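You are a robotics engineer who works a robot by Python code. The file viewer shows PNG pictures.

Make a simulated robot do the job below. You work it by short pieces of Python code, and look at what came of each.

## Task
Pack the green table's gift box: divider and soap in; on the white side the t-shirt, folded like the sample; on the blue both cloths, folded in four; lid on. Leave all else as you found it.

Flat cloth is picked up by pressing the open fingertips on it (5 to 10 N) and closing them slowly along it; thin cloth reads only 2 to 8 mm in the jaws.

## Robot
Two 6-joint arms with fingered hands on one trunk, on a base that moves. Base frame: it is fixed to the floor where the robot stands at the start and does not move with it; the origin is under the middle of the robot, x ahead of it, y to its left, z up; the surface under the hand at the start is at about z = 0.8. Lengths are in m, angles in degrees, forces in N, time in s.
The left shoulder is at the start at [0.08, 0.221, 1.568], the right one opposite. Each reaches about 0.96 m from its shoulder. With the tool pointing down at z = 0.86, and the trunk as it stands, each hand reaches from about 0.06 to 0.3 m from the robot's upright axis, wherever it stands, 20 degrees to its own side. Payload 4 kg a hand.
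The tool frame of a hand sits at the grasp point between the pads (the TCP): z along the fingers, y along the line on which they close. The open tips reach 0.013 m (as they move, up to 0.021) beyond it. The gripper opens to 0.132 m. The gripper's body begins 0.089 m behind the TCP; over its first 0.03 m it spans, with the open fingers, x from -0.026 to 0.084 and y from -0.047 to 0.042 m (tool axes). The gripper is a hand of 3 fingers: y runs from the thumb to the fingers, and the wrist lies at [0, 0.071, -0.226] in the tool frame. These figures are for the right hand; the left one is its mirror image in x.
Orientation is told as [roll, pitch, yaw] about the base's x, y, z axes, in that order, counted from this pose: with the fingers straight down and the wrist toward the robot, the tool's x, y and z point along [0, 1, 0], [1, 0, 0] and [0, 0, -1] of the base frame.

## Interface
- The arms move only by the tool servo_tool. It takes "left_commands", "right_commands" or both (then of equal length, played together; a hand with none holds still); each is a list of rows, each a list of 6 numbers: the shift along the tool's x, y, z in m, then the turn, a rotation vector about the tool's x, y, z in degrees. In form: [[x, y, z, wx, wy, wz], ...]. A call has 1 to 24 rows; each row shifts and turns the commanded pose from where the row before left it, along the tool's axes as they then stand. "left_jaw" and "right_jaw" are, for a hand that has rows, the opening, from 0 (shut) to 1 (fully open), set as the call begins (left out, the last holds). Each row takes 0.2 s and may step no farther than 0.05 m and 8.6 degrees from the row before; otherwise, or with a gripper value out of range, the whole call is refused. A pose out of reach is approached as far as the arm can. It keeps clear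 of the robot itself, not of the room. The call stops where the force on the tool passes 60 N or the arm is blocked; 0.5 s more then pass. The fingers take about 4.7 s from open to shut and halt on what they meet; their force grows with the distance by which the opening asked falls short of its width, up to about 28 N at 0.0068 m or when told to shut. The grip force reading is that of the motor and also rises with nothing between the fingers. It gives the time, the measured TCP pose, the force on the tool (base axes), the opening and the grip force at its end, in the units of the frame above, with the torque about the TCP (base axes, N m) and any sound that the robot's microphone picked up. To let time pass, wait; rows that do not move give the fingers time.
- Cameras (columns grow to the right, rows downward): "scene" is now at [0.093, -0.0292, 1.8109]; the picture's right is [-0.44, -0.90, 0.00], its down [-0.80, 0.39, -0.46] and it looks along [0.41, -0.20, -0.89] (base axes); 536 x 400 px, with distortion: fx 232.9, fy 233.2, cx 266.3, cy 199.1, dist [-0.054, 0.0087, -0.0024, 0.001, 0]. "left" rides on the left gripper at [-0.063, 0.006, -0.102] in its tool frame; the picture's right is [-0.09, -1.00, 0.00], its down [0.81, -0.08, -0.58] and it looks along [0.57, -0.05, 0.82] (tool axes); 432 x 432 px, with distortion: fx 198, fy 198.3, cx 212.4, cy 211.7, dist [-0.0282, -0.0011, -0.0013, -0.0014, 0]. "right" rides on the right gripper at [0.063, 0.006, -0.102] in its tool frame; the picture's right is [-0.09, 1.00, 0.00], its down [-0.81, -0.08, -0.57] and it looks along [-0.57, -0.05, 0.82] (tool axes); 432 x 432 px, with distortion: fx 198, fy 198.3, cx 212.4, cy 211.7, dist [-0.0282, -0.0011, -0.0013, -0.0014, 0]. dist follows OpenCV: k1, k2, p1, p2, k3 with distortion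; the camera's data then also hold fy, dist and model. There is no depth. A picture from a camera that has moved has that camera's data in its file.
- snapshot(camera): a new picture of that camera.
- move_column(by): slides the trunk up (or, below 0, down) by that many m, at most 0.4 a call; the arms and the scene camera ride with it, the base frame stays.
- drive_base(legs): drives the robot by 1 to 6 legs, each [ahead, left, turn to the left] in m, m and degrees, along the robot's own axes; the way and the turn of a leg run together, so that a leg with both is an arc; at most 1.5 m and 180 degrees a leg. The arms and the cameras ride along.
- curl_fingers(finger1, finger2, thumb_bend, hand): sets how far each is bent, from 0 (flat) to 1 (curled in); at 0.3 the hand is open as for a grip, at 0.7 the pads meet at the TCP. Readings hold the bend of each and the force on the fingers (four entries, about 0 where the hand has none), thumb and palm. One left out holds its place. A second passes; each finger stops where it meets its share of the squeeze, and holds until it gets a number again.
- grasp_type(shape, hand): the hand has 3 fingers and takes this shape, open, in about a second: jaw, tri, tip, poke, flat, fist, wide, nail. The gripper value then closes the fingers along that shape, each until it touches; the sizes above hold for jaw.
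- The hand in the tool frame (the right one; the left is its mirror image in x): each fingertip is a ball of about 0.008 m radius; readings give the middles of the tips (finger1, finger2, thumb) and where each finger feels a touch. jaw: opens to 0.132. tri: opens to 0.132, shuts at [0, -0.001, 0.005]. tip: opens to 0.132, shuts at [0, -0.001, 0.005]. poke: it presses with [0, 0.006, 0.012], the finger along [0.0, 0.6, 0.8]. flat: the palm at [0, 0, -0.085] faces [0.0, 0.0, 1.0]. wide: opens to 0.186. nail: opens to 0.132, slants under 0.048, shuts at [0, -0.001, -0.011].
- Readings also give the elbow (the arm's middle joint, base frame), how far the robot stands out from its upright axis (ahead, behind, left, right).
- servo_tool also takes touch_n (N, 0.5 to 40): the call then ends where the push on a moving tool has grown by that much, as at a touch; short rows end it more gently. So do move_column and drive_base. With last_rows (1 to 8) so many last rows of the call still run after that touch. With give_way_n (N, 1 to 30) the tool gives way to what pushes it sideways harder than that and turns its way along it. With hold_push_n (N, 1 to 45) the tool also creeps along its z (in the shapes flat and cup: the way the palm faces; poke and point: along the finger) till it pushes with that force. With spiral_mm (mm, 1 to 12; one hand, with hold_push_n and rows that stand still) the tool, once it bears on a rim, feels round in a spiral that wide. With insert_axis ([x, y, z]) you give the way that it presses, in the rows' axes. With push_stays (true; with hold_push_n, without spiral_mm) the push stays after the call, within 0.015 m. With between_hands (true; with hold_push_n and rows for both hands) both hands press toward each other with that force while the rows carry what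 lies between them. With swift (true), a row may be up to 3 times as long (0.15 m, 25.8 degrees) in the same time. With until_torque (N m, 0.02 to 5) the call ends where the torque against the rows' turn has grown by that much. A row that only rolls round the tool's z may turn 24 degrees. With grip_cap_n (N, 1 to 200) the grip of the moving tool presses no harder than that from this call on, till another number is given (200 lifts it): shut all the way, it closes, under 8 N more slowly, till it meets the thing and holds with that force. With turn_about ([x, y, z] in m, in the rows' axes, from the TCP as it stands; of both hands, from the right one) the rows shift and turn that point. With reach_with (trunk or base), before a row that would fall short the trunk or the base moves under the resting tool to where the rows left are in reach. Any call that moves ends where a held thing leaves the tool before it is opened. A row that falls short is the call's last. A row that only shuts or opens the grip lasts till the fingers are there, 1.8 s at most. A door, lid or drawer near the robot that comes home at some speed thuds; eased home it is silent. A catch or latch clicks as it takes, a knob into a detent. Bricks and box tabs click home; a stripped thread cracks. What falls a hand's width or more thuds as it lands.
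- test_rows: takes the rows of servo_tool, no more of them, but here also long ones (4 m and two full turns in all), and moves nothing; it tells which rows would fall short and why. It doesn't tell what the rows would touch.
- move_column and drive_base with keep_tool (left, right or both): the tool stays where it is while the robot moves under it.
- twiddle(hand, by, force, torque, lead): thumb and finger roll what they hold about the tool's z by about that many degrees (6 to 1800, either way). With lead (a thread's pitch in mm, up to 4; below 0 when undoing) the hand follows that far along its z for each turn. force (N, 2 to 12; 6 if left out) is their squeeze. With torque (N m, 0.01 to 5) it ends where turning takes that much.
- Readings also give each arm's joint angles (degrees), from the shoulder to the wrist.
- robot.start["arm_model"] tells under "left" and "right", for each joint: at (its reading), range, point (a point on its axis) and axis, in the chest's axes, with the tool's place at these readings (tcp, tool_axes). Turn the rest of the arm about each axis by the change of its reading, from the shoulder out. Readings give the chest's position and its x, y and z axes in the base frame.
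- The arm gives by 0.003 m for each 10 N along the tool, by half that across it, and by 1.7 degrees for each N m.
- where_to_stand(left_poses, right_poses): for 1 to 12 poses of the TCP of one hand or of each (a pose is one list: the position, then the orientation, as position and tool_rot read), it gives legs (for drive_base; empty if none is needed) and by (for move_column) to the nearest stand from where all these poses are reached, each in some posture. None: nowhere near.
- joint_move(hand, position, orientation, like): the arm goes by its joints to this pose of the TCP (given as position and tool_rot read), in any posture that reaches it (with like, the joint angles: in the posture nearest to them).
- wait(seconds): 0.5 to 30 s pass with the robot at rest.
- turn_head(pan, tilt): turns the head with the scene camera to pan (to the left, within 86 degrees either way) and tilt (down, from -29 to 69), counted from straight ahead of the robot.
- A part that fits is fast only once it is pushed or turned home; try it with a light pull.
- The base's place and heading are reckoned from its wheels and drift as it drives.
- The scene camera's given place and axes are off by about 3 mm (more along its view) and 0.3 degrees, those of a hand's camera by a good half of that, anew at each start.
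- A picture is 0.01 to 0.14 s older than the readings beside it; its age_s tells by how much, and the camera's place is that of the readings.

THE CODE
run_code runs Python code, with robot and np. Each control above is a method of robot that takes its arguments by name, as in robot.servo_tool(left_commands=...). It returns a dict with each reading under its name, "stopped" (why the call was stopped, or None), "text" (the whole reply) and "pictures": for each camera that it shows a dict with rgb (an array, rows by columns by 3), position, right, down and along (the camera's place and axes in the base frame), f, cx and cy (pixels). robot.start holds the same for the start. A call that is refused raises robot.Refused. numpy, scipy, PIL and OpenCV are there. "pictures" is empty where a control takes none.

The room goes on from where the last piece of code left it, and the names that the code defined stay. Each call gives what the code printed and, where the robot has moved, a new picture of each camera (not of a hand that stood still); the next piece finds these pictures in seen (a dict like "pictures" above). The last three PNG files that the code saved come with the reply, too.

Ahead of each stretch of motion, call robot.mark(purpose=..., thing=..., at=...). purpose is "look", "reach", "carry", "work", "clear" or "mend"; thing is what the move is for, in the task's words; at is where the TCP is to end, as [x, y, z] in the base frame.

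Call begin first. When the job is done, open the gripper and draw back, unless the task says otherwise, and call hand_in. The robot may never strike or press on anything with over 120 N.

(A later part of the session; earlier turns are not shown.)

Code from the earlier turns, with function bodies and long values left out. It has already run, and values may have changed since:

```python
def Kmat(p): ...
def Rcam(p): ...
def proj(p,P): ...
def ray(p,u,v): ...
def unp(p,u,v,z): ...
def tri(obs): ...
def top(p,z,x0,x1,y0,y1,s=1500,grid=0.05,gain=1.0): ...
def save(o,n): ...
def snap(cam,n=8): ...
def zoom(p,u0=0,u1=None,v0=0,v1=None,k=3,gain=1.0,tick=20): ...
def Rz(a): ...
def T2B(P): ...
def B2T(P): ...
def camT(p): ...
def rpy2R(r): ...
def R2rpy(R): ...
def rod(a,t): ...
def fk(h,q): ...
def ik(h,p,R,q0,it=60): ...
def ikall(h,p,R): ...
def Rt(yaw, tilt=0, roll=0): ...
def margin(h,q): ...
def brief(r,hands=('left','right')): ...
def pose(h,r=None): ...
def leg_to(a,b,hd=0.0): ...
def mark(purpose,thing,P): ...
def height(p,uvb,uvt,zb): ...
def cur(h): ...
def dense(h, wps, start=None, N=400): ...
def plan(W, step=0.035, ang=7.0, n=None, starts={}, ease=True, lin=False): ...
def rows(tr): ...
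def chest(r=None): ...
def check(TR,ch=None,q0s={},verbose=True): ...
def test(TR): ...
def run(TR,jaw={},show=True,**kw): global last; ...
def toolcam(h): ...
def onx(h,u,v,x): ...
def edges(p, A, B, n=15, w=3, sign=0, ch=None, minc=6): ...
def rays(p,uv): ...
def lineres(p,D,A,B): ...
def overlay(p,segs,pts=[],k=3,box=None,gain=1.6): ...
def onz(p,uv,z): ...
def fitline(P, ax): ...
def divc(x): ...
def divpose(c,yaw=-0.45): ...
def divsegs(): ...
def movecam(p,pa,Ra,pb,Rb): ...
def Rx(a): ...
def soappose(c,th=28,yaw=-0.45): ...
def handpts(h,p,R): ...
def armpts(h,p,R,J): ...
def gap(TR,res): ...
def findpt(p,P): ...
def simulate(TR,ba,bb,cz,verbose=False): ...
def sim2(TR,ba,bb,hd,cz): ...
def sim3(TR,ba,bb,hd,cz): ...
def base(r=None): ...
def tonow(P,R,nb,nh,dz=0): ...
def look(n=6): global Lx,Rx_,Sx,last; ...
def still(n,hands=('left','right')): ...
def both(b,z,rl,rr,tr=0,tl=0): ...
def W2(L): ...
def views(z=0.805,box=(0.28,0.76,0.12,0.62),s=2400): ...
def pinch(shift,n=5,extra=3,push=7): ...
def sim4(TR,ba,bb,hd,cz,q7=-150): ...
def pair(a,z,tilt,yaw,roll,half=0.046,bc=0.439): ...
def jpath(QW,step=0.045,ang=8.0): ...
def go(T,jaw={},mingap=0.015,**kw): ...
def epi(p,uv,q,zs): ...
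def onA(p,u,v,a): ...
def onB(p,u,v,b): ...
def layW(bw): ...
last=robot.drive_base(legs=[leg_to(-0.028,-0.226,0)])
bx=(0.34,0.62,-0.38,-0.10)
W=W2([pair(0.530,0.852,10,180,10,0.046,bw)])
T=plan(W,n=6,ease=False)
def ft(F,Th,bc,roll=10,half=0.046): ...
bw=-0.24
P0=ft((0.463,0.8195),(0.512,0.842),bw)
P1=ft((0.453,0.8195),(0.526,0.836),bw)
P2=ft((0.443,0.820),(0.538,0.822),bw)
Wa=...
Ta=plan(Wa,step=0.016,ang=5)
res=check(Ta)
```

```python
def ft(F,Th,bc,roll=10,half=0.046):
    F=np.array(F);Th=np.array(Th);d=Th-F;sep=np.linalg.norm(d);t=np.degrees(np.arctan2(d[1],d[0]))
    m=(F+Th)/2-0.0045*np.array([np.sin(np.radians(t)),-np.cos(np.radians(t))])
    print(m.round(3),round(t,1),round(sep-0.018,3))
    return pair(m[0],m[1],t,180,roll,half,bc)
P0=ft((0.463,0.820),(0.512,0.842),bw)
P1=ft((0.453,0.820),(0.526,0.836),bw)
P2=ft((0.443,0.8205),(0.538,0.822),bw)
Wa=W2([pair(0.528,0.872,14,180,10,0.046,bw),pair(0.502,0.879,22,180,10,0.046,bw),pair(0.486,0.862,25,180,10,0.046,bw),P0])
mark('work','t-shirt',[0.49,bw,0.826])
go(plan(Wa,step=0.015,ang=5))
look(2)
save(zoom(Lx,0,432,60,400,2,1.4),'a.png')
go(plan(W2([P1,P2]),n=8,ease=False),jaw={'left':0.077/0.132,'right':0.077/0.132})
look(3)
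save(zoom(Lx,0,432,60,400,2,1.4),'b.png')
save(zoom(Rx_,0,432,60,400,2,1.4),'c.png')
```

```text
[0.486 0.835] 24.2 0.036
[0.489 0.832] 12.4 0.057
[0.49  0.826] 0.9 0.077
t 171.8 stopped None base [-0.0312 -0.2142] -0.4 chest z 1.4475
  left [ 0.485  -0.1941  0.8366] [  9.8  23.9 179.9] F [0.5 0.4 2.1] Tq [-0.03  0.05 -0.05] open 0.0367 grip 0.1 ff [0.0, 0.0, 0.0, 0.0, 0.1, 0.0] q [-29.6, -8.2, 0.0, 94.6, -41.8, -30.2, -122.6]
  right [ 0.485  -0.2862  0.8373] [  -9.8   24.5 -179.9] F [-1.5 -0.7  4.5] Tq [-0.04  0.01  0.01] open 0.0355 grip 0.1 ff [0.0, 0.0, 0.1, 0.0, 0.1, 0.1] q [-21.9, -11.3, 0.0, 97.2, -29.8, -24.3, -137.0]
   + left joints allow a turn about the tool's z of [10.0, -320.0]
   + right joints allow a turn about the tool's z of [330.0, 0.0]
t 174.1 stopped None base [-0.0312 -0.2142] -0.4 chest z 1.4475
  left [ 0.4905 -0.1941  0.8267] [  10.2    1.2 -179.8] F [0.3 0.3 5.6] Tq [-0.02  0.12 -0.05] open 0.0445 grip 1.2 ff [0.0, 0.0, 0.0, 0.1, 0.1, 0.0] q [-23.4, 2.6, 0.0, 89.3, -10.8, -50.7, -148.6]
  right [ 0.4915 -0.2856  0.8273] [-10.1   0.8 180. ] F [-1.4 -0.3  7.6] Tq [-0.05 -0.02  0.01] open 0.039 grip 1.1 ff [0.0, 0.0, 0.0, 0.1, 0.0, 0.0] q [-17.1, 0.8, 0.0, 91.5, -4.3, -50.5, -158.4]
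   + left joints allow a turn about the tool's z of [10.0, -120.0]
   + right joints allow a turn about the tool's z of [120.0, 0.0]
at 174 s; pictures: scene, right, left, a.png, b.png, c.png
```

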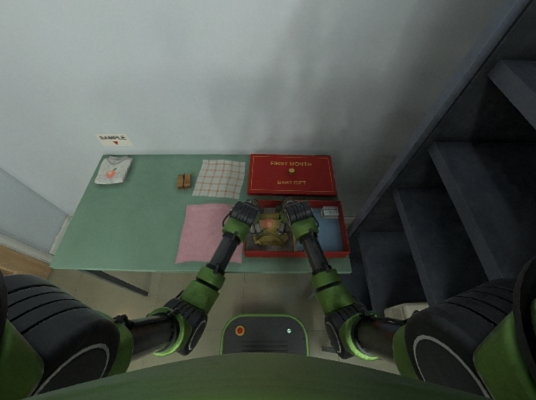

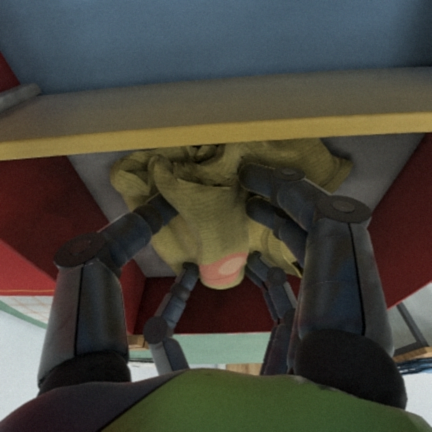

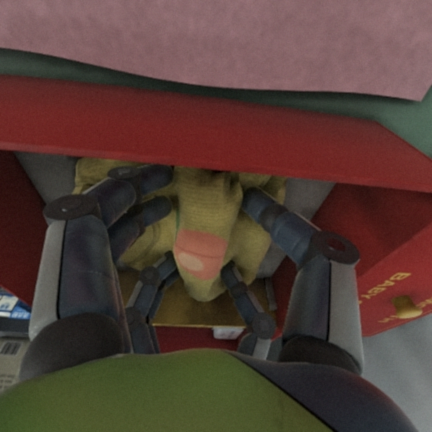

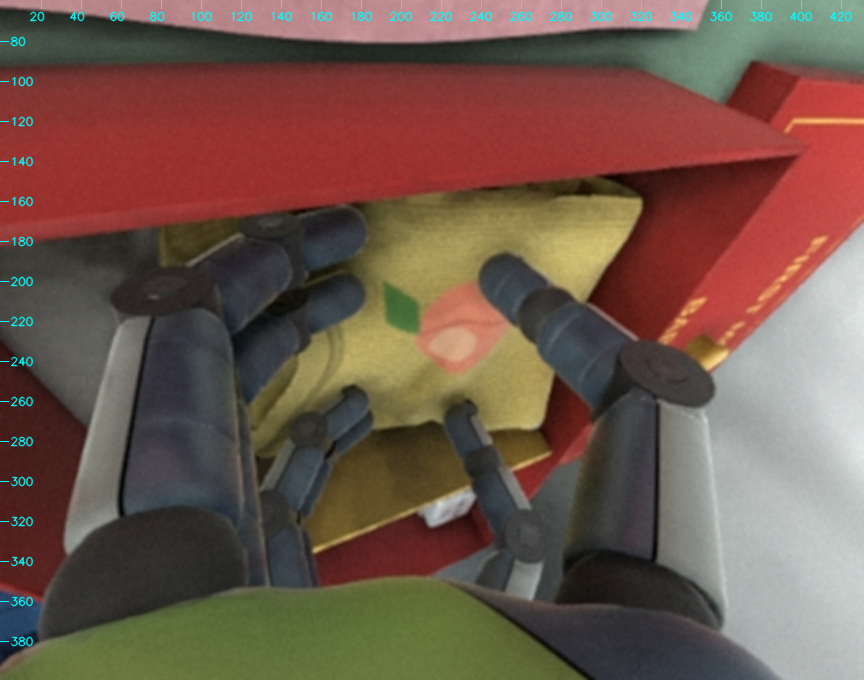

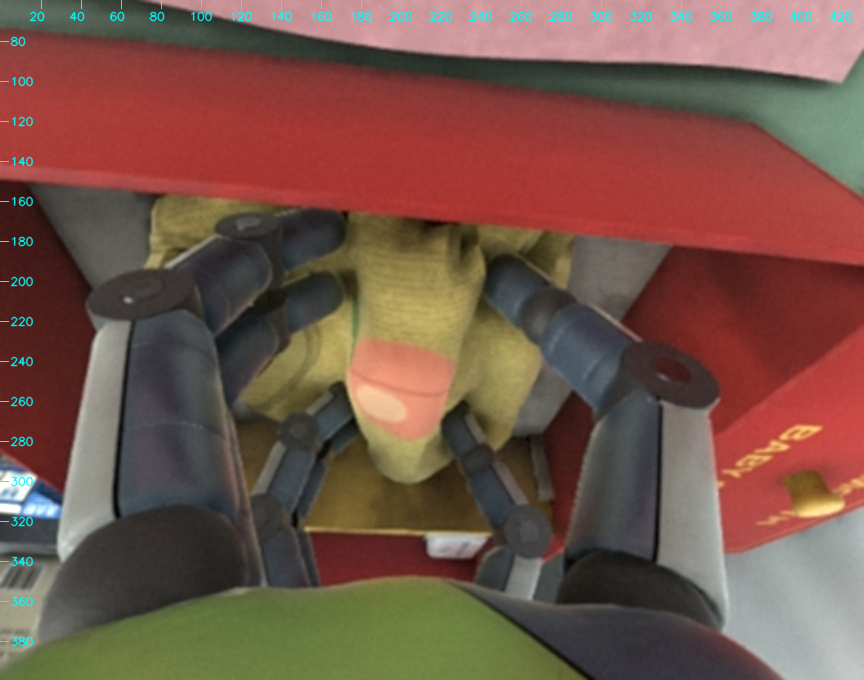

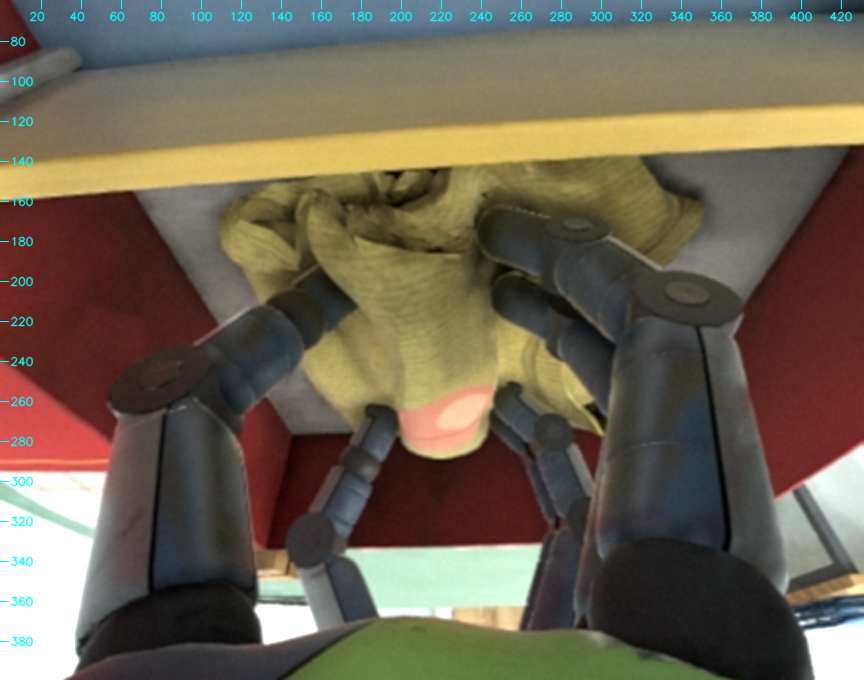

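```python
print(last['left_fingertips'],last['right_fingertips'])
mark('mend','t-shirt',[0.49,bw,0.830])
go(plan(W2([pair(0.49,0.830,1,180,10,0.046,bw)]),n=6,ease=False))
print(last['left_fingertips'],last['right_fingertips'])
look(3)
save(zoom(Sx,220,340,170,270,7),'a.png')
save(zoom(Lx,0,432,60,400,2,1.4),'b.png')
save(zoom(Rx_,0,432,60,400,2,1.4),'c.png')
```

```text
[[-0.0116, 0.0308, 0.0053], [0.0128, 0.0319, 0.0046], [0.0007, -0.0283, 0.0041]] [[0.0121, 0.0264, 0.0045], [-0.0121, 0.0298, 0.0054], [0.0004, -0.0236, 0.0027]]
t 175.6 stopped None base [-0.0312 -0.2142] -0.4 chest z 1.4474
  left [ 0.4903 -0.194   0.8287] [  9.8   1.2 179.7] F [0.4 0.1 1.4] Tq [-0.06  0.05 -0.06] open 0.0445 grip 0.3 ff [0.0, 0.0, 0.0, 0.0, 0.0, 0.0] q [-23.5, 2.5, 0.0, 89.7, -10.9, -51.3, -149.1]
  right [ 0.4905 -0.2863  0.8283] [-10.1   0.8 180. ] F [0.5 0.9 5.2] Tq [0.03 0.07 0.02] open 0.0374 grip 1.2 ff [0.1, 0.0, 0.0, 0.1, 0.1, 0.1] q [-17.0, 0.5, 0.0, 92.1, -4.1, -50.8, -158.5]
   + left joints allow a turn about the tool's z of [10.0, -120.0]
   + right joints allow a turn about the tool's z of [120.0, 0.0]
[[-0.0116, 0.0308, 0.0053], [0.0128, 0.0319, 0.0046], [-0.0004, -0.0291, 0.0044]] [[0.0121, 0.0249, 0.0052], [-0.0126, 0.0306, 0.0037], [-0.0002, -0.0246, 0.0038]]
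at 176 s; pictures: scene, a.png, b.png, c.png
```

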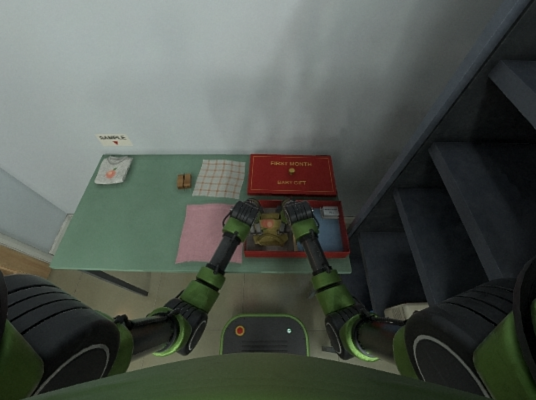

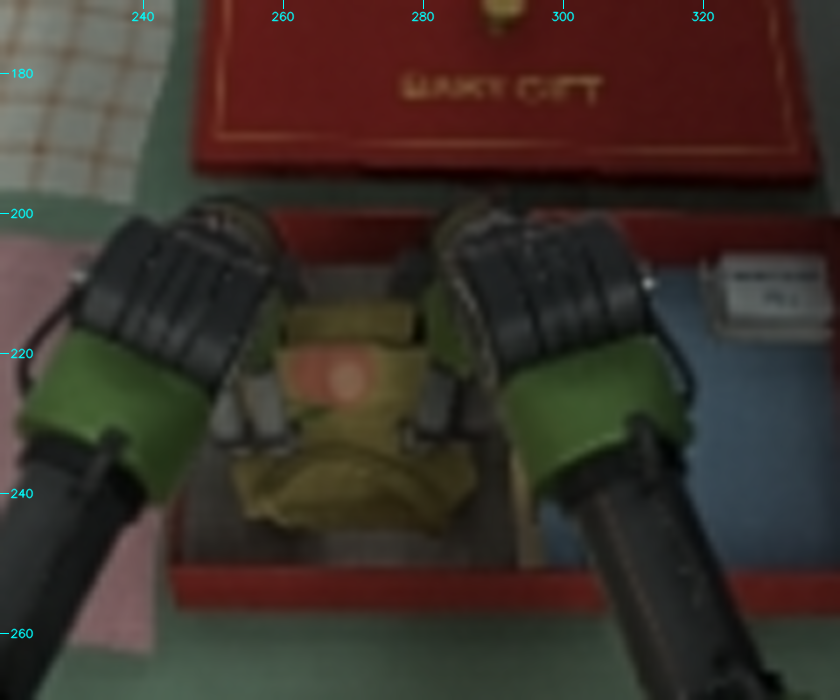

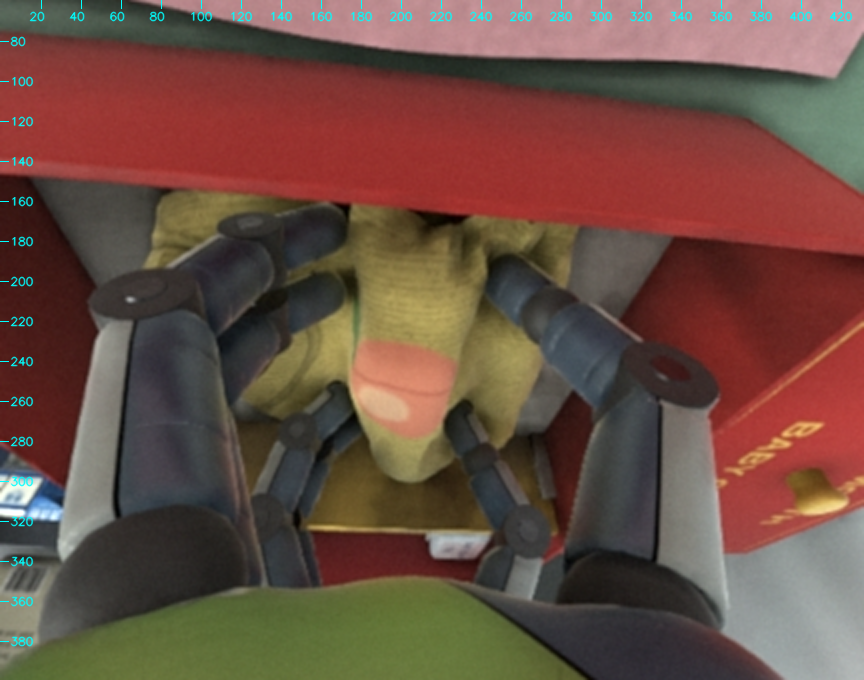

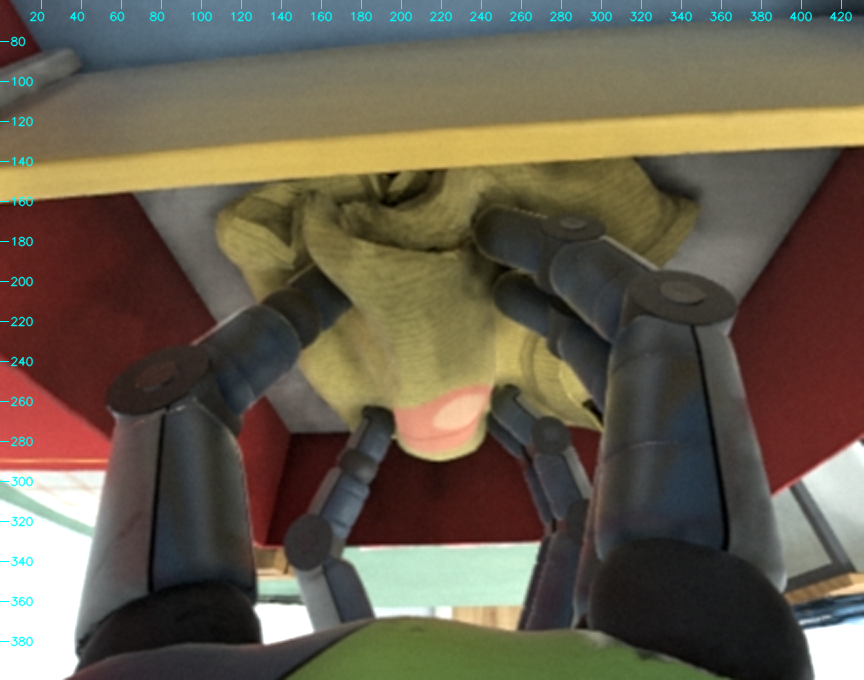

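```python
print(last['text'][:1500])
P=pair(0.49,0.830,1,180,10,0.046,bw);P[1][0][2]=0.8312;P[0][0][2]=0.8295
T=plan(W2([P]),n=2,ease=False)
T={h:T[h]+[T[h][-1]]*6 for h in T}
go(T,jaw={'left':0.6,'right':0.6})
print(last['left_fingertips'],last['right_fingertips'])
look(3)
save(zoom(Sx,220,340,170,270,7),'a.png')
save(zoom(Lx,0,432,60,400,2,1.4),'b.png')
save(zoom(Rx_,0,432,60,400,2,1.4),'c.png')
```

```text
t: 175.6
left_position: [0.3664, -0.3792, 0.8287]
left_tool_rot: [9.8, 1.2, 155.3]
left_force: [0.4, -0.1, 1.4]
left_wrist_torque: [-0.03, 0.07, -0.06]
left_opening: 0.0445
left_gripper_force: 0.3
left_shape: jaw
left_bend: [0.56, 0.56, 0.58]
left_finger forces: [0.0, 0.0, 0.0, 0.0, 0.0, 0.0]
left_fingertips: [[-0.0116, 0.0308, 0.0053], [0.0128, 0.0319, 0.0046], [-0.0004, -0.0291, 0.0044]]
left_joint angles: [-23.5, 2.5, 0.0, 89.7, -10.9, -51.3, -149.1]
left_elbow: [0.085, -0.055, 1.075]
right_position: [0.3284, -0.4633, 0.8283]
right_tool_rot: [-10.1, 0.8, 155.6]
right_force: [0.8, 0.6, 5.2]
right_wrist_torque: [0.06, 0.05, 0.02]
right_opening: 0.0374
right_gripper_force: 1.2
right_shape: jaw
right_bend: [0.6, 0.56, 0.6]
right_finger forces: [0.1, 0.0, 0.0, 0.1, 0.1, 0.1]
right_fingertips: [[0.0121, 0.0249, 0.0052], [-0.0126, 0.0306, 0.0037], [-0.0002, -0.0246, 0.0038]]
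right_joint angles: [-17.0, 0.5, 0.0, 92.1, -4.1, -50.8, -158.5]
right_elbow: [-0.097, -0.421, 1.073]
left joints allow a turn about the tool's z of: [10.0, -120.0]
right joints allow a turn about the tool's z of: [120.0, 0.0]
trunk travel left (down, up): [-0.7, 0.14]
robot x, y, heading: [-0.1169, -0.1822, -24.8]
stands out: [0.59, 0.29, 0.32, 0.31]
chest position: [-0.1148, -0.1817, 1.4474]
chest axes: [[0.9067, -0.4219, -0.0013], [0.4219, 0.9067, -0.0001], [0.0012, -0.0005, 1.0]]
head pan, tilt: [0.1, 58.1]
t 177.8 stopped None base [-0.0312 -0.2142] -0.4 chest z 1.4474
  left [ 0.4897 -0.194   0.8289] [  10.1    0.6 -179.9] F [0.4 0.2 0.4] Tq [-0.06  0.07 -0.05] open 0.0441 grip 0.8 ff [0.0, 0.0, 0.1, 0.0, 0.1, 0.0] q [-23.4, 2.6, 0.0, 89.8, -10.4, -51.8, -148.9]
  right [ 0.4893 -0.2863  0.8297] [-10.1   0.7 180. ] F [0.  0.  1.3] Tq [0.01 0.04 0.01] open 0.0468 grip 1.2 ff [0.0, 0.0, 0.0, 0.0, 0.0, 0.1] q [-17.1, 0.3, 0.0, 92.6, -4.2, -51.2, -158.5]
   + left_mean force [0.69, -0.06, 0.44]
   + right_mean force [-0.24, -0.05, 0.99]
   + left joints allow a turn about the tool's z of [10.0, -120.0]
   + right joints allow a turn about the tool's z of [120.0, 0.0]
[[-0.0124, 0.0286, 0.0055], [0.0124, 0.0291, 0.0055], [0.0, -0.0301, 0.0034]] [[0.0121, 0.0313, 0.0049], [-0.0127, 0.0293, 0.0046], [-0.0001, -0.0318, 0.0029]]
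at 178 s; pictures: scene, right, a.png, b.png, c.png
```

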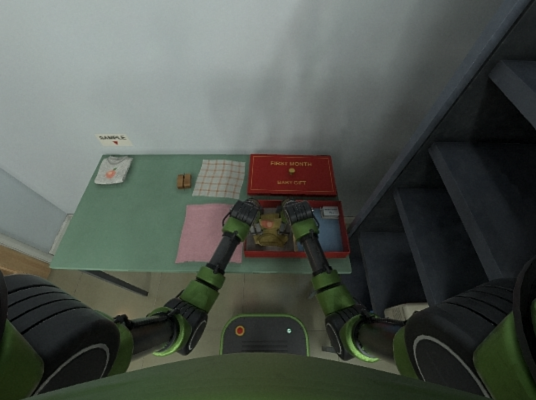

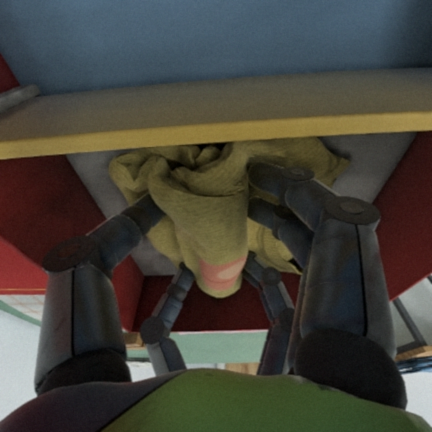

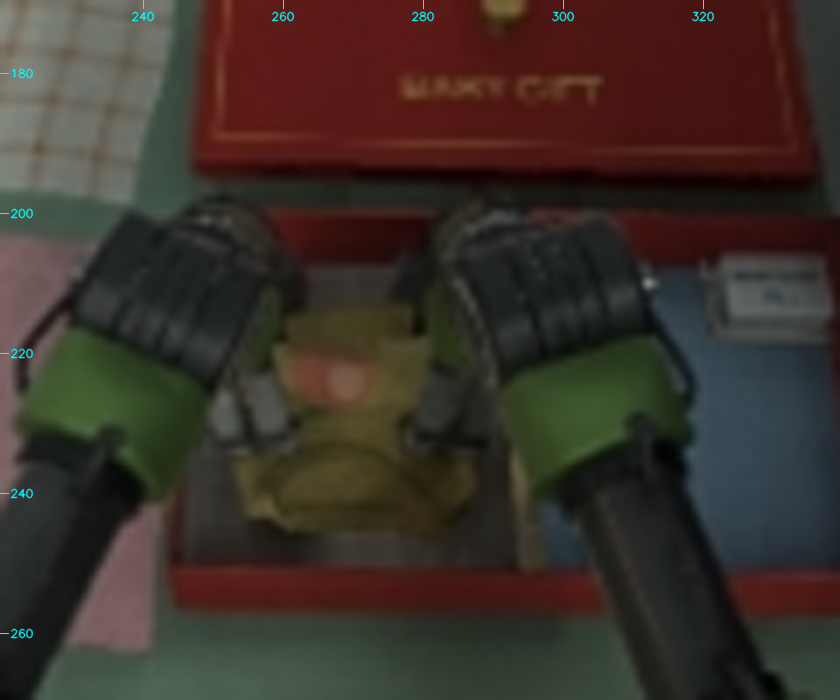

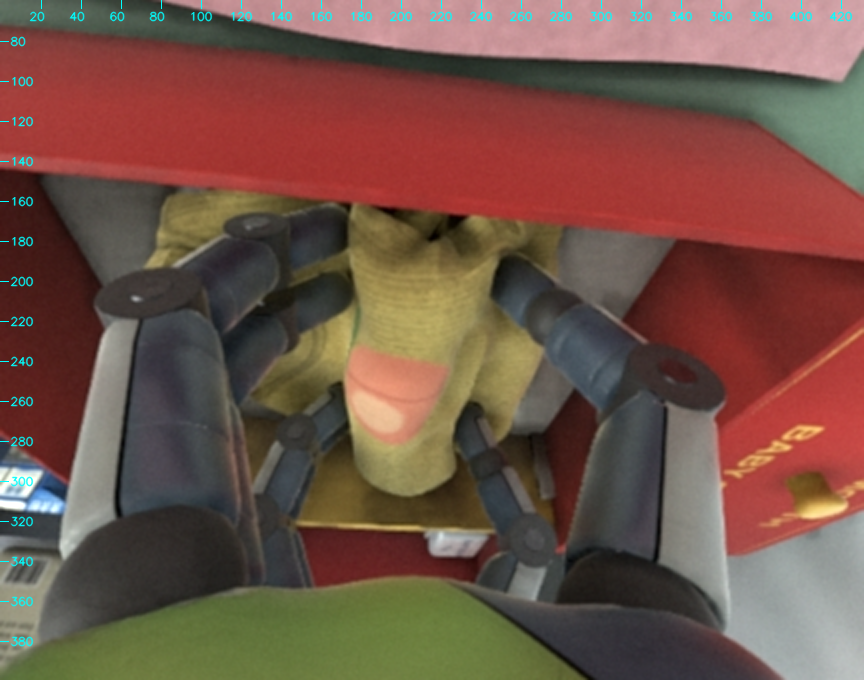

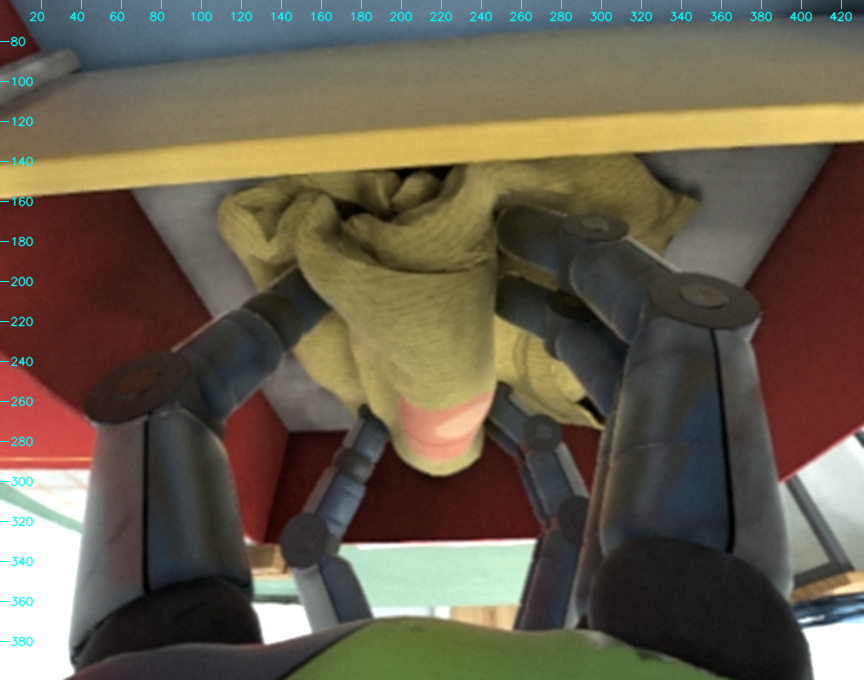

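```python
T=plan(W2([pair(0.49,0.838,1,180,10,0.046,bw)]),n=9,ease=False)
go(T)
print(last['left_fingertips'],last['right_fingertips'])
look(3)
save(zoom(Sx,220,340,170,270,7),'a.png')
save(zoom(Lx,0,432,60,400,2,1.4),'b.png')
save(zoom(Rx_,0,432,60,400,2,1.4),'c.png')
```

```text
t 180.0 stopped None base [-0.0312 -0.2142] -0.4 chest z 1.4474
  left [ 0.49   -0.1945  0.8379] [  10.1    1.1 -179.9] F [ 0.6  0.3 -0.5] Tq [-0.05  0.06 -0.05] open 0.0429 grip 0.3 ff [0.1, 0.0, 0.0, 0.1, 0.1, 0.0] q [-23.5, 2.3, 0.0, 91.6, -10.6, -52.9, -149.0]
  right [ 0.4897 -0.2858  0.8375] [-10.1   1.2 180. ] F [-0.4 -0.5 -0.3] Tq [ 0.11 -0.07 -0.01] open 0.0452 grip 0.2 ff [0.0, 0.0, 0.0, 0.1, 0.0, 0.0] q [-17.2, 0.0, 0.0, 94.1, -4.4, -52.0, -158.4]
   + left joints allow a turn about the tool's z of [10.0, -110.0]
   + right joints allow a turn about the tool's z of [110.0, -10.0]
[[-0.0124, 0.0286, 0.0055], [0.0124, 0.0291, 0.0055], [-0.0004, -0.0312, 0.0041]] [[0.0121, 0.0313, 0.0049], [-0.0127, 0.0293, 0.0046], [-0.0003, -0.0325, 0.0044]]
at 180 s; pictures: scene, right, left, a.png, b.png, c.png
```

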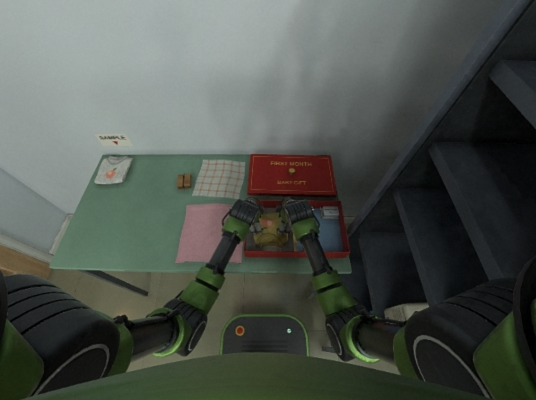

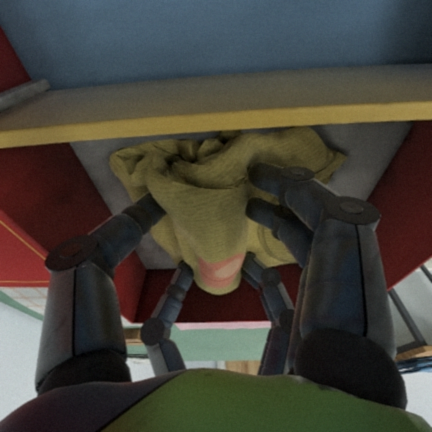

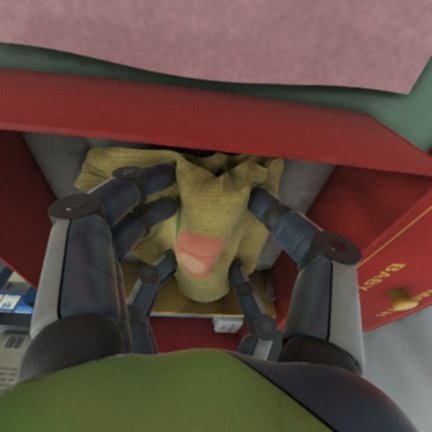

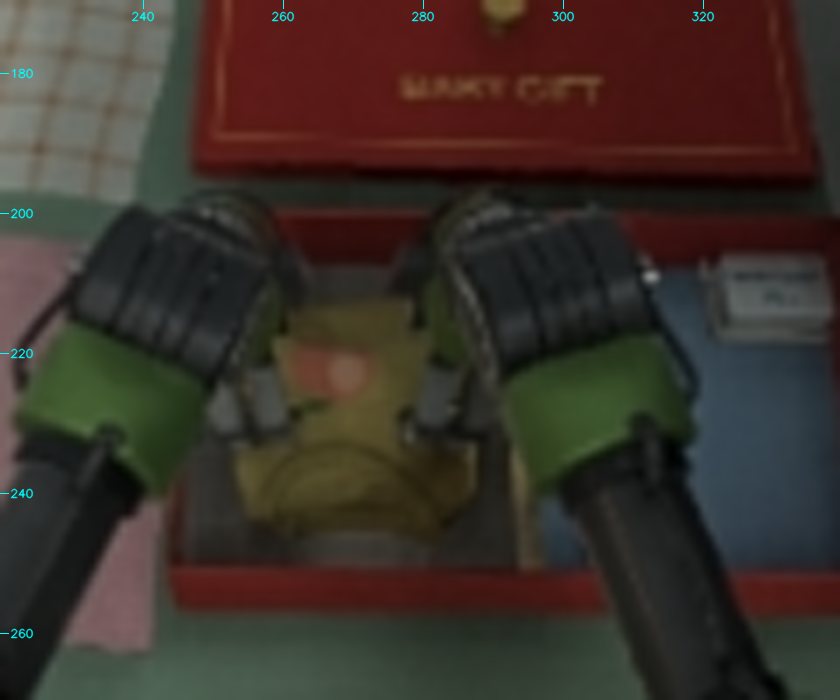

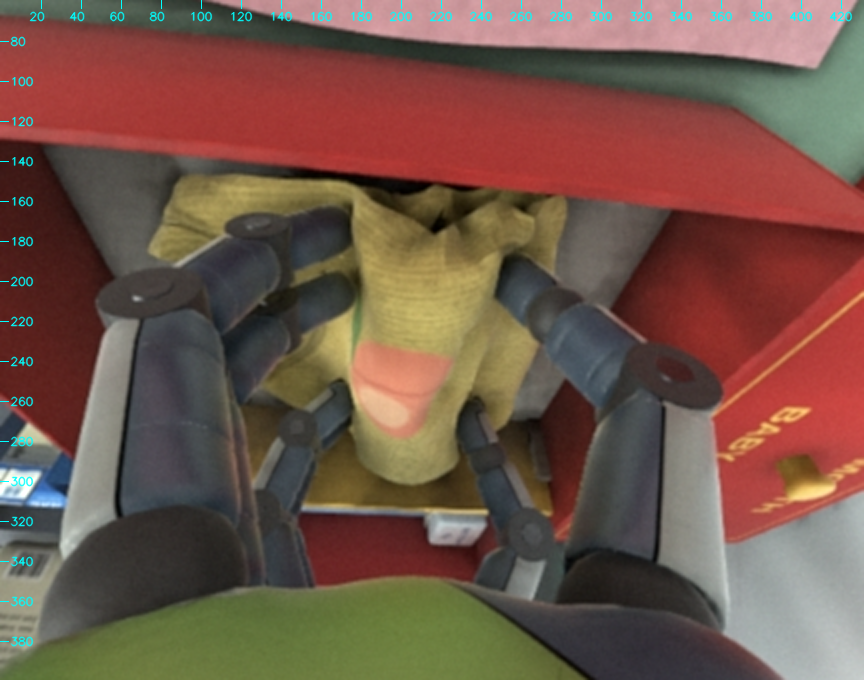

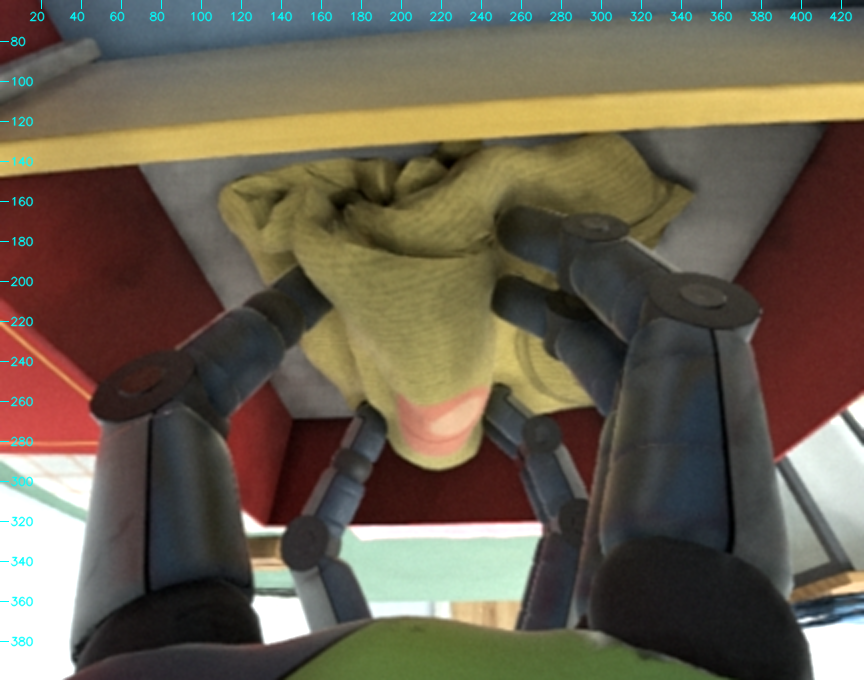

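```python
T=plan(W2([pair(0.49,0.8395,1,180,10,0.046,bw)]),n=2,ease=False)
go(T,jaw={'left':0.6,'right':0.6})
print(last['left_bend'],last['right_bend'],last['left_fingertips'],last['right_fingertips'])
for i in range(2):
    last=robot.wait(seconds=0.5)
    print(last['t'],last['left_opening'],last['right_opening'],last['left_gripper_force'],last['right_gripper_force'],last['left_fingertips'],last['right_fingertips'])
look(3)
save(zoom(Sx,220,340,170,270,7),'a.png')
save(zoom(Lx,0,432,60,400,2,1.4),'b.png')
save(zoom(Rx_,0,432,60,400,2,1.4),'c.png')
```

```text
t 182.0 stopped None base [-0.0312 -0.2142] -0.4 chest z 1.4474
  left [ 0.4899 -0.1935  0.8392] [  10.1    1.  -179.9] F [ 0.5  0.  -0.5] Tq [-0.02  0.05 -0.05] open 0.0429 grip 1.0 ff [0.0, 0.0, 0.1, 0.0, 0.0, 0.0] q [-23.4, 2.3, 0.0, 91.9, -10.5, -53.1, -149.2]
  right [ 0.4906 -0.2862  0.8398] [ -9.6   1.1 180. ] F [-0.7 -0.2 -0.3] Tq [ 0.05 -0.1  -0.02] open 0.0452 grip 0.6 ff [0.0, 0.1, 0.1, 0.0, 0.0, 0.0] q [-17.3, 0.2, 0.0, 94.3, -4.9, -52.6, -158.3]
   + left joints allow a turn about the tool's z of [10.0, -110.0]
   + right joints allow a turn about the tool's z of [110.0, -10.0]
[0.58, 0.58, 0.57] [0.56, 0.57, 0.56] [[-0.0124, 0.0286, 0.0055], [0.0124, 0.0291, 0.0055], [-0.0004, -0.0312, 0.0041]] [[0.0121, 0.0313, 0.0049], [-0.0127, 0.0293, 0.0046], [-0.0003, -0.0325, 0.0044]]
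182.5 0.0429 0.0452 0.5 0.6 [[-0.0124, 0.0286, 0.0055], [0.0124, 0.0291, 0.0055], [-0.0004, -0.0312, 0.0041]] [[0.0121, 0.0313, 0.0049], [-0.0127, 0.0293, 0.0046], [-0.0003, -0.0325, 0.0044]]
183.0 0.0429 0.0452 0.8 0.4 [[-0.0124, 0.0286, 0.0055], [0.0124, 0.0291, 0.0055], [-0.0004, -0.0312, 0.0041]] [[0.0121, 0.0313, 0.0049], [-0.0127, 0.0293, 0.0046], [-0.0003, -0.0325, 0.0044]]
at 183 s; pictures: scene, a.png, b.png, c.png
```

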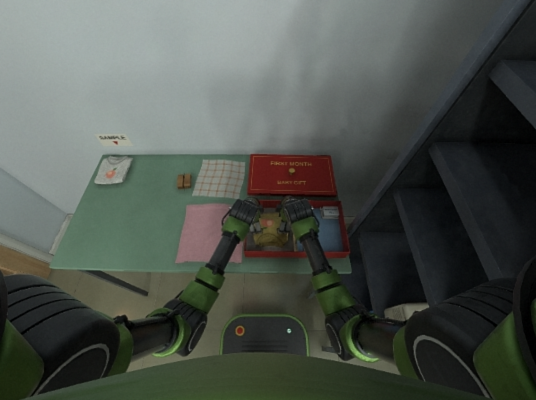

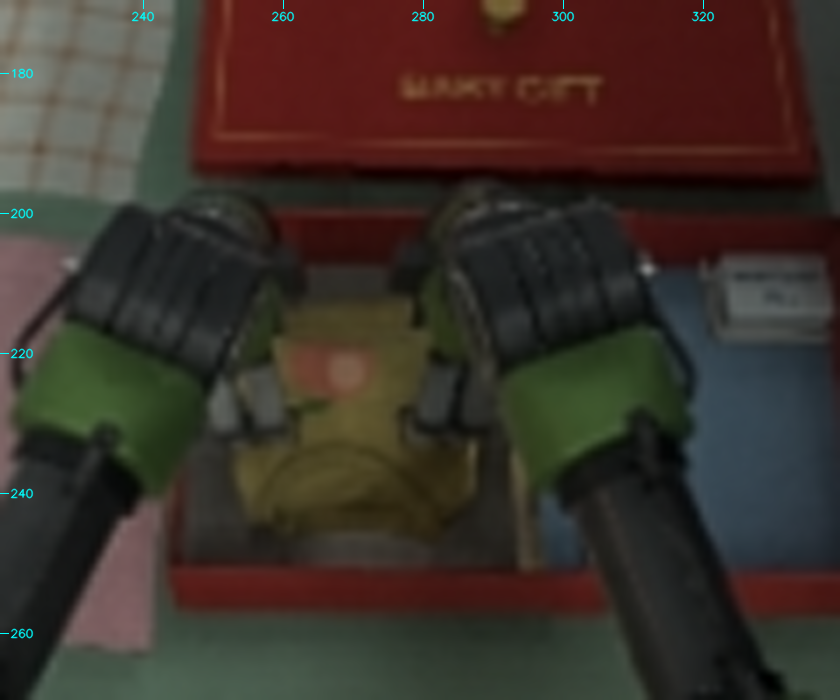

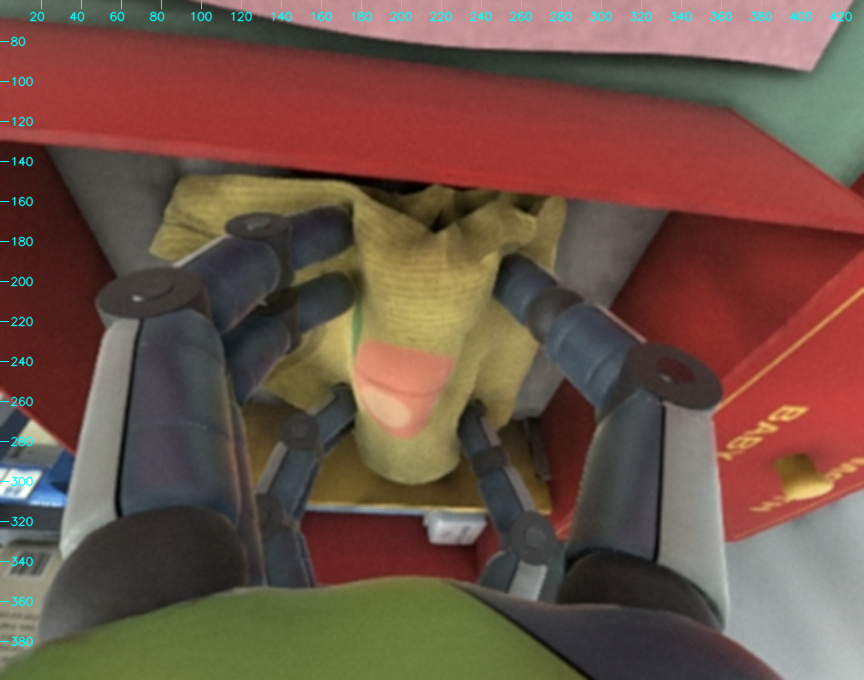

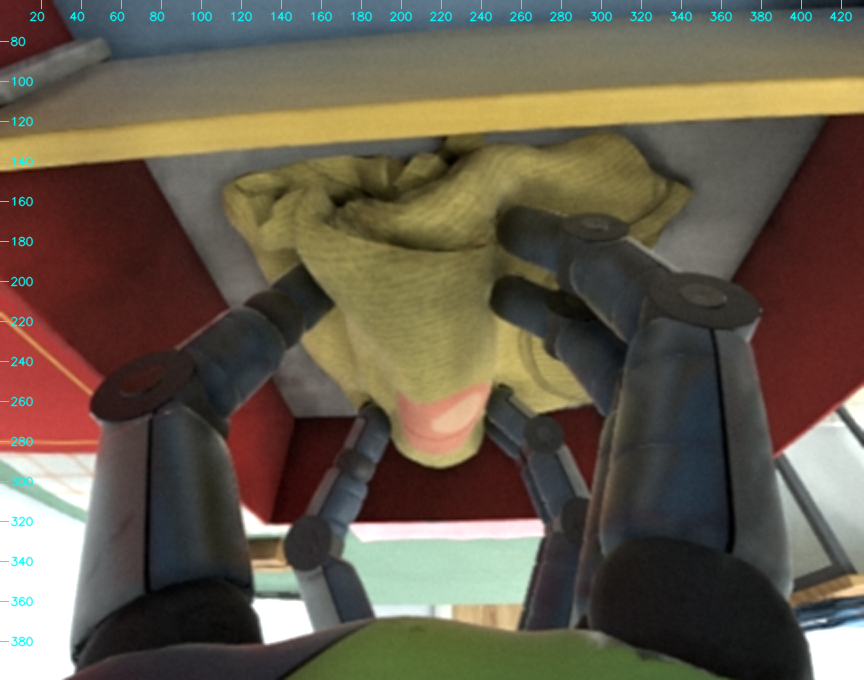

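```python
t0=last['t']
go(still(2),jaw={'left':0.68,'right':0.68})
print(last['left_bend'],last['right_bend'],last['left_fingertips'],last['right_fingertips'])
look(2)
save(zoom(Lx,0,432,60,400,2,1.4),'a.png')
for i in range(2):
    last=robot.wait(seconds=0.5)
    print(last['t'],last['left_opening'],last['right_opening'],last['left_gripper_force'],last['right_gripper_force'],last['left_fingertips'],last['right_fingertips'])
look(3)
save(zoom(Lx,0,432,60,400,2,1.4),'b.png')
save(zoom(Rx_,0,432,60,400,2,1.4),'c.png')
```

```text
t 184.7 stopped None base [-0.0312 -0.2142] -0.4 chest z 1.4474
  left [ 0.4898 -0.1935  0.8393] [  10.1    1.  -179.9] F [ 0.5  0.  -0.5] Tq [ 0.    0.04 -0.04] open 0.0893 grip 0.2 ff [0.0, 0.0, 0.0, 0.0, 0.0, 0.0] q [-23.4, 2.3, 0.0, 91.9, -10.5, -53.1, -149.2]
  right [ 0.4906 -0.2863  0.84  ] [ -9.6   1.1 180. ] F [-0.8 -0.6 -0.2] Tq [ 0.12 -0.13 -0.01] open 0.0901 grip 0.1 ff [0.0, 0.0, 0.0, 0.0, 0.0, 0.0] q [-17.3, 0.3, 0.0, 94.3, -4.9, -52.7, -158.3]
   + left_mean force [0.56, -0.27, -0.48]
   + right_mean force [-0.78, 0.04, -0.21]
   + left joints allow a turn about the tool's z of [10.0, -110.0]
   + right joints allow a turn about the tool's z of [110.0, -10.0]
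[0.43, 0.43, 0.43] [0.43, 0.43, 0.43] [[-0.0119, 0.0519, 0.0049], [0.0121, 0.0518, 0.0052], [-0.0004, -0.054, 0.0041]] [[0.0115, 0.0531, 0.0044], [-0.0115, 0.052, 0.0044], [0.0, -0.0534, 0.004]]
185.2 0.0893 0.0901 0.0 0.0 [[-0.0119, 0.0519, 0.0049], [0.0121, 0.0518, 0.0052], [-0.0004, -0.054, 0.0041]] [[0.0115, 0.0531, 0.0044], [-0.0115, 0.052, 0.0044], [0.0, -0.0534, 0.004]]
185.8 0.0893 0.0901 0.0 0.1 [[-0.0119, 0.0519, 0.0049], [0.0121, 0.0518, 0.0052], [-0.0004, -0.054, 0.0041]] [[0.0115, 0.0531, 0.0044], [-0.0115, 0.052, 0.0044], [0.0, -0.0534, 0.004]]
at 186 s; pictures: scene, right, left, a.png, b.png, c.png
```

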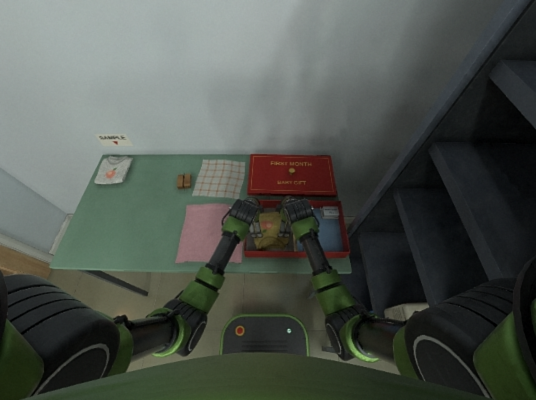

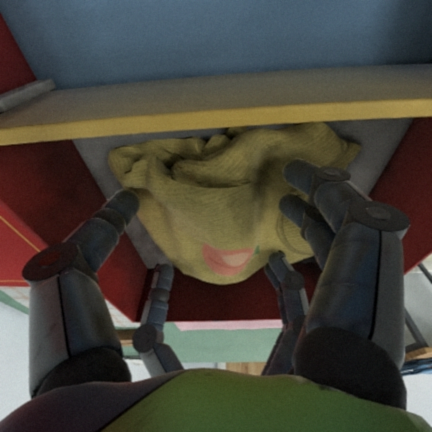

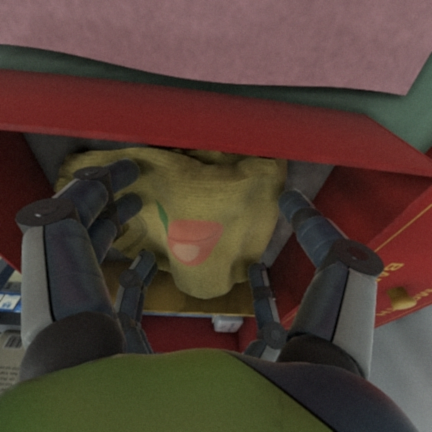

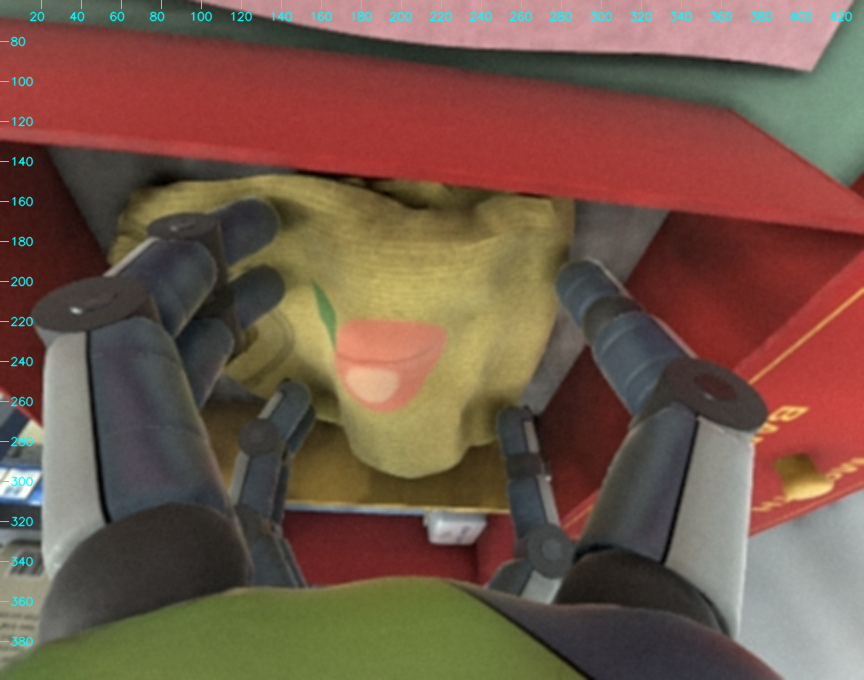

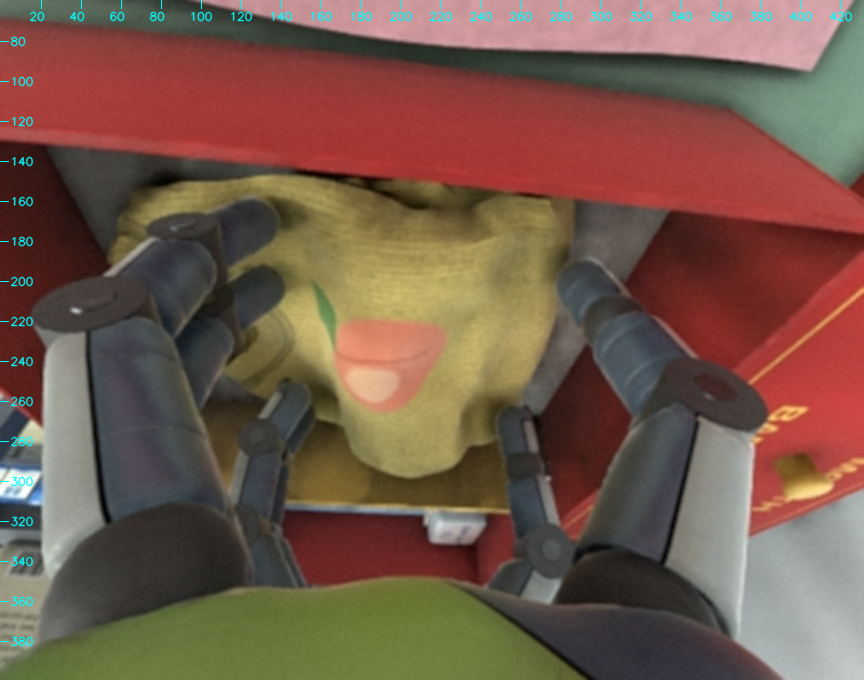

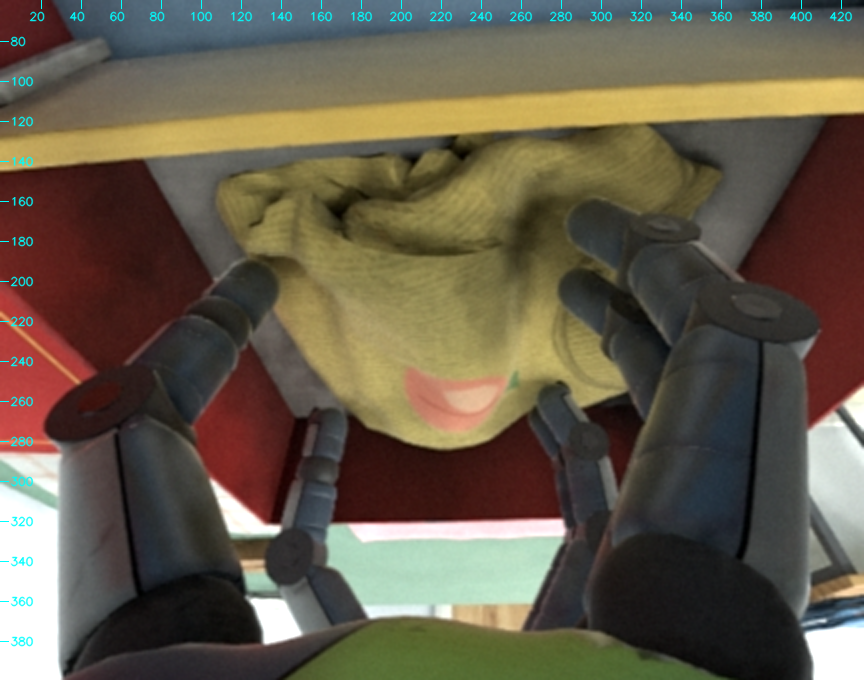

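```python
def ft2(aF,zF,t,sep,bc,half=0.046):
    tt=np.radians(t);m=np.array([aF,zF])+sep/2*np.array([np.cos(tt),np.sin(tt)])-0.0045*np.array([np.sin(tt),-np.cos(tt)])
    return pair(m[0],m[1],t,180,10,half,bc)
W=W2([ft2(0.438,0.8235,12,0.106,bw),ft2(0.430,0.823,13,0.106,bw),ft2(0.414,0.823,13,0.106,bw)])
mark('mend','t-shirt',[0.465,bw,0.84])
go(plan(W,step=0.005,ang=3,lin=True))
look(3)
save(zoom(Sx,220,340,170,270,7),'a.png')
save(zoom(Lx,0,432,60,400,2,1.4),'b.png')
save(zoom(Rx_,0,432,60,400,2,1.4),'c.png')
```

```text
t 188.5 stopped None base [-0.0312 -0.2142] -0.4 chest z 1.4474
  left [ 0.4649 -0.194   0.8398] [  9.7  12.7 179.8] F [ 1.6 -0.3  0.3] Tq [ 0.03  0.13 -0.04] open 0.0901 grip 0.1 ff [0.0, 0.0, 0.0, 0.0, 0.1, 0.1] q [-28.3, -6.7, 0.0, 98.2, -23.5, -42.0, -138.4]
  right [ 0.4642 -0.2864  0.8395] [ -9.9  12.9 180. ] F [-0.9 -0.1 -0.4] Tq [ 0.05 -0.15 -0.01] open 0.0901 grip 0.0 ff [0.0, 0.0, 0.1, 0.0, 0.1, 0.1] q [-20.7, -9.7, 0.0, 100.9, -13.9, -38.7, -150.6]
   + left joints allow a turn about the tool's z of [10.0, -130.0]
   + right joints allow a turn about the tool's z of [130.0, -10.0]
at 189 s; pictures: scene, right, left, a.png, b.png, c.png
```

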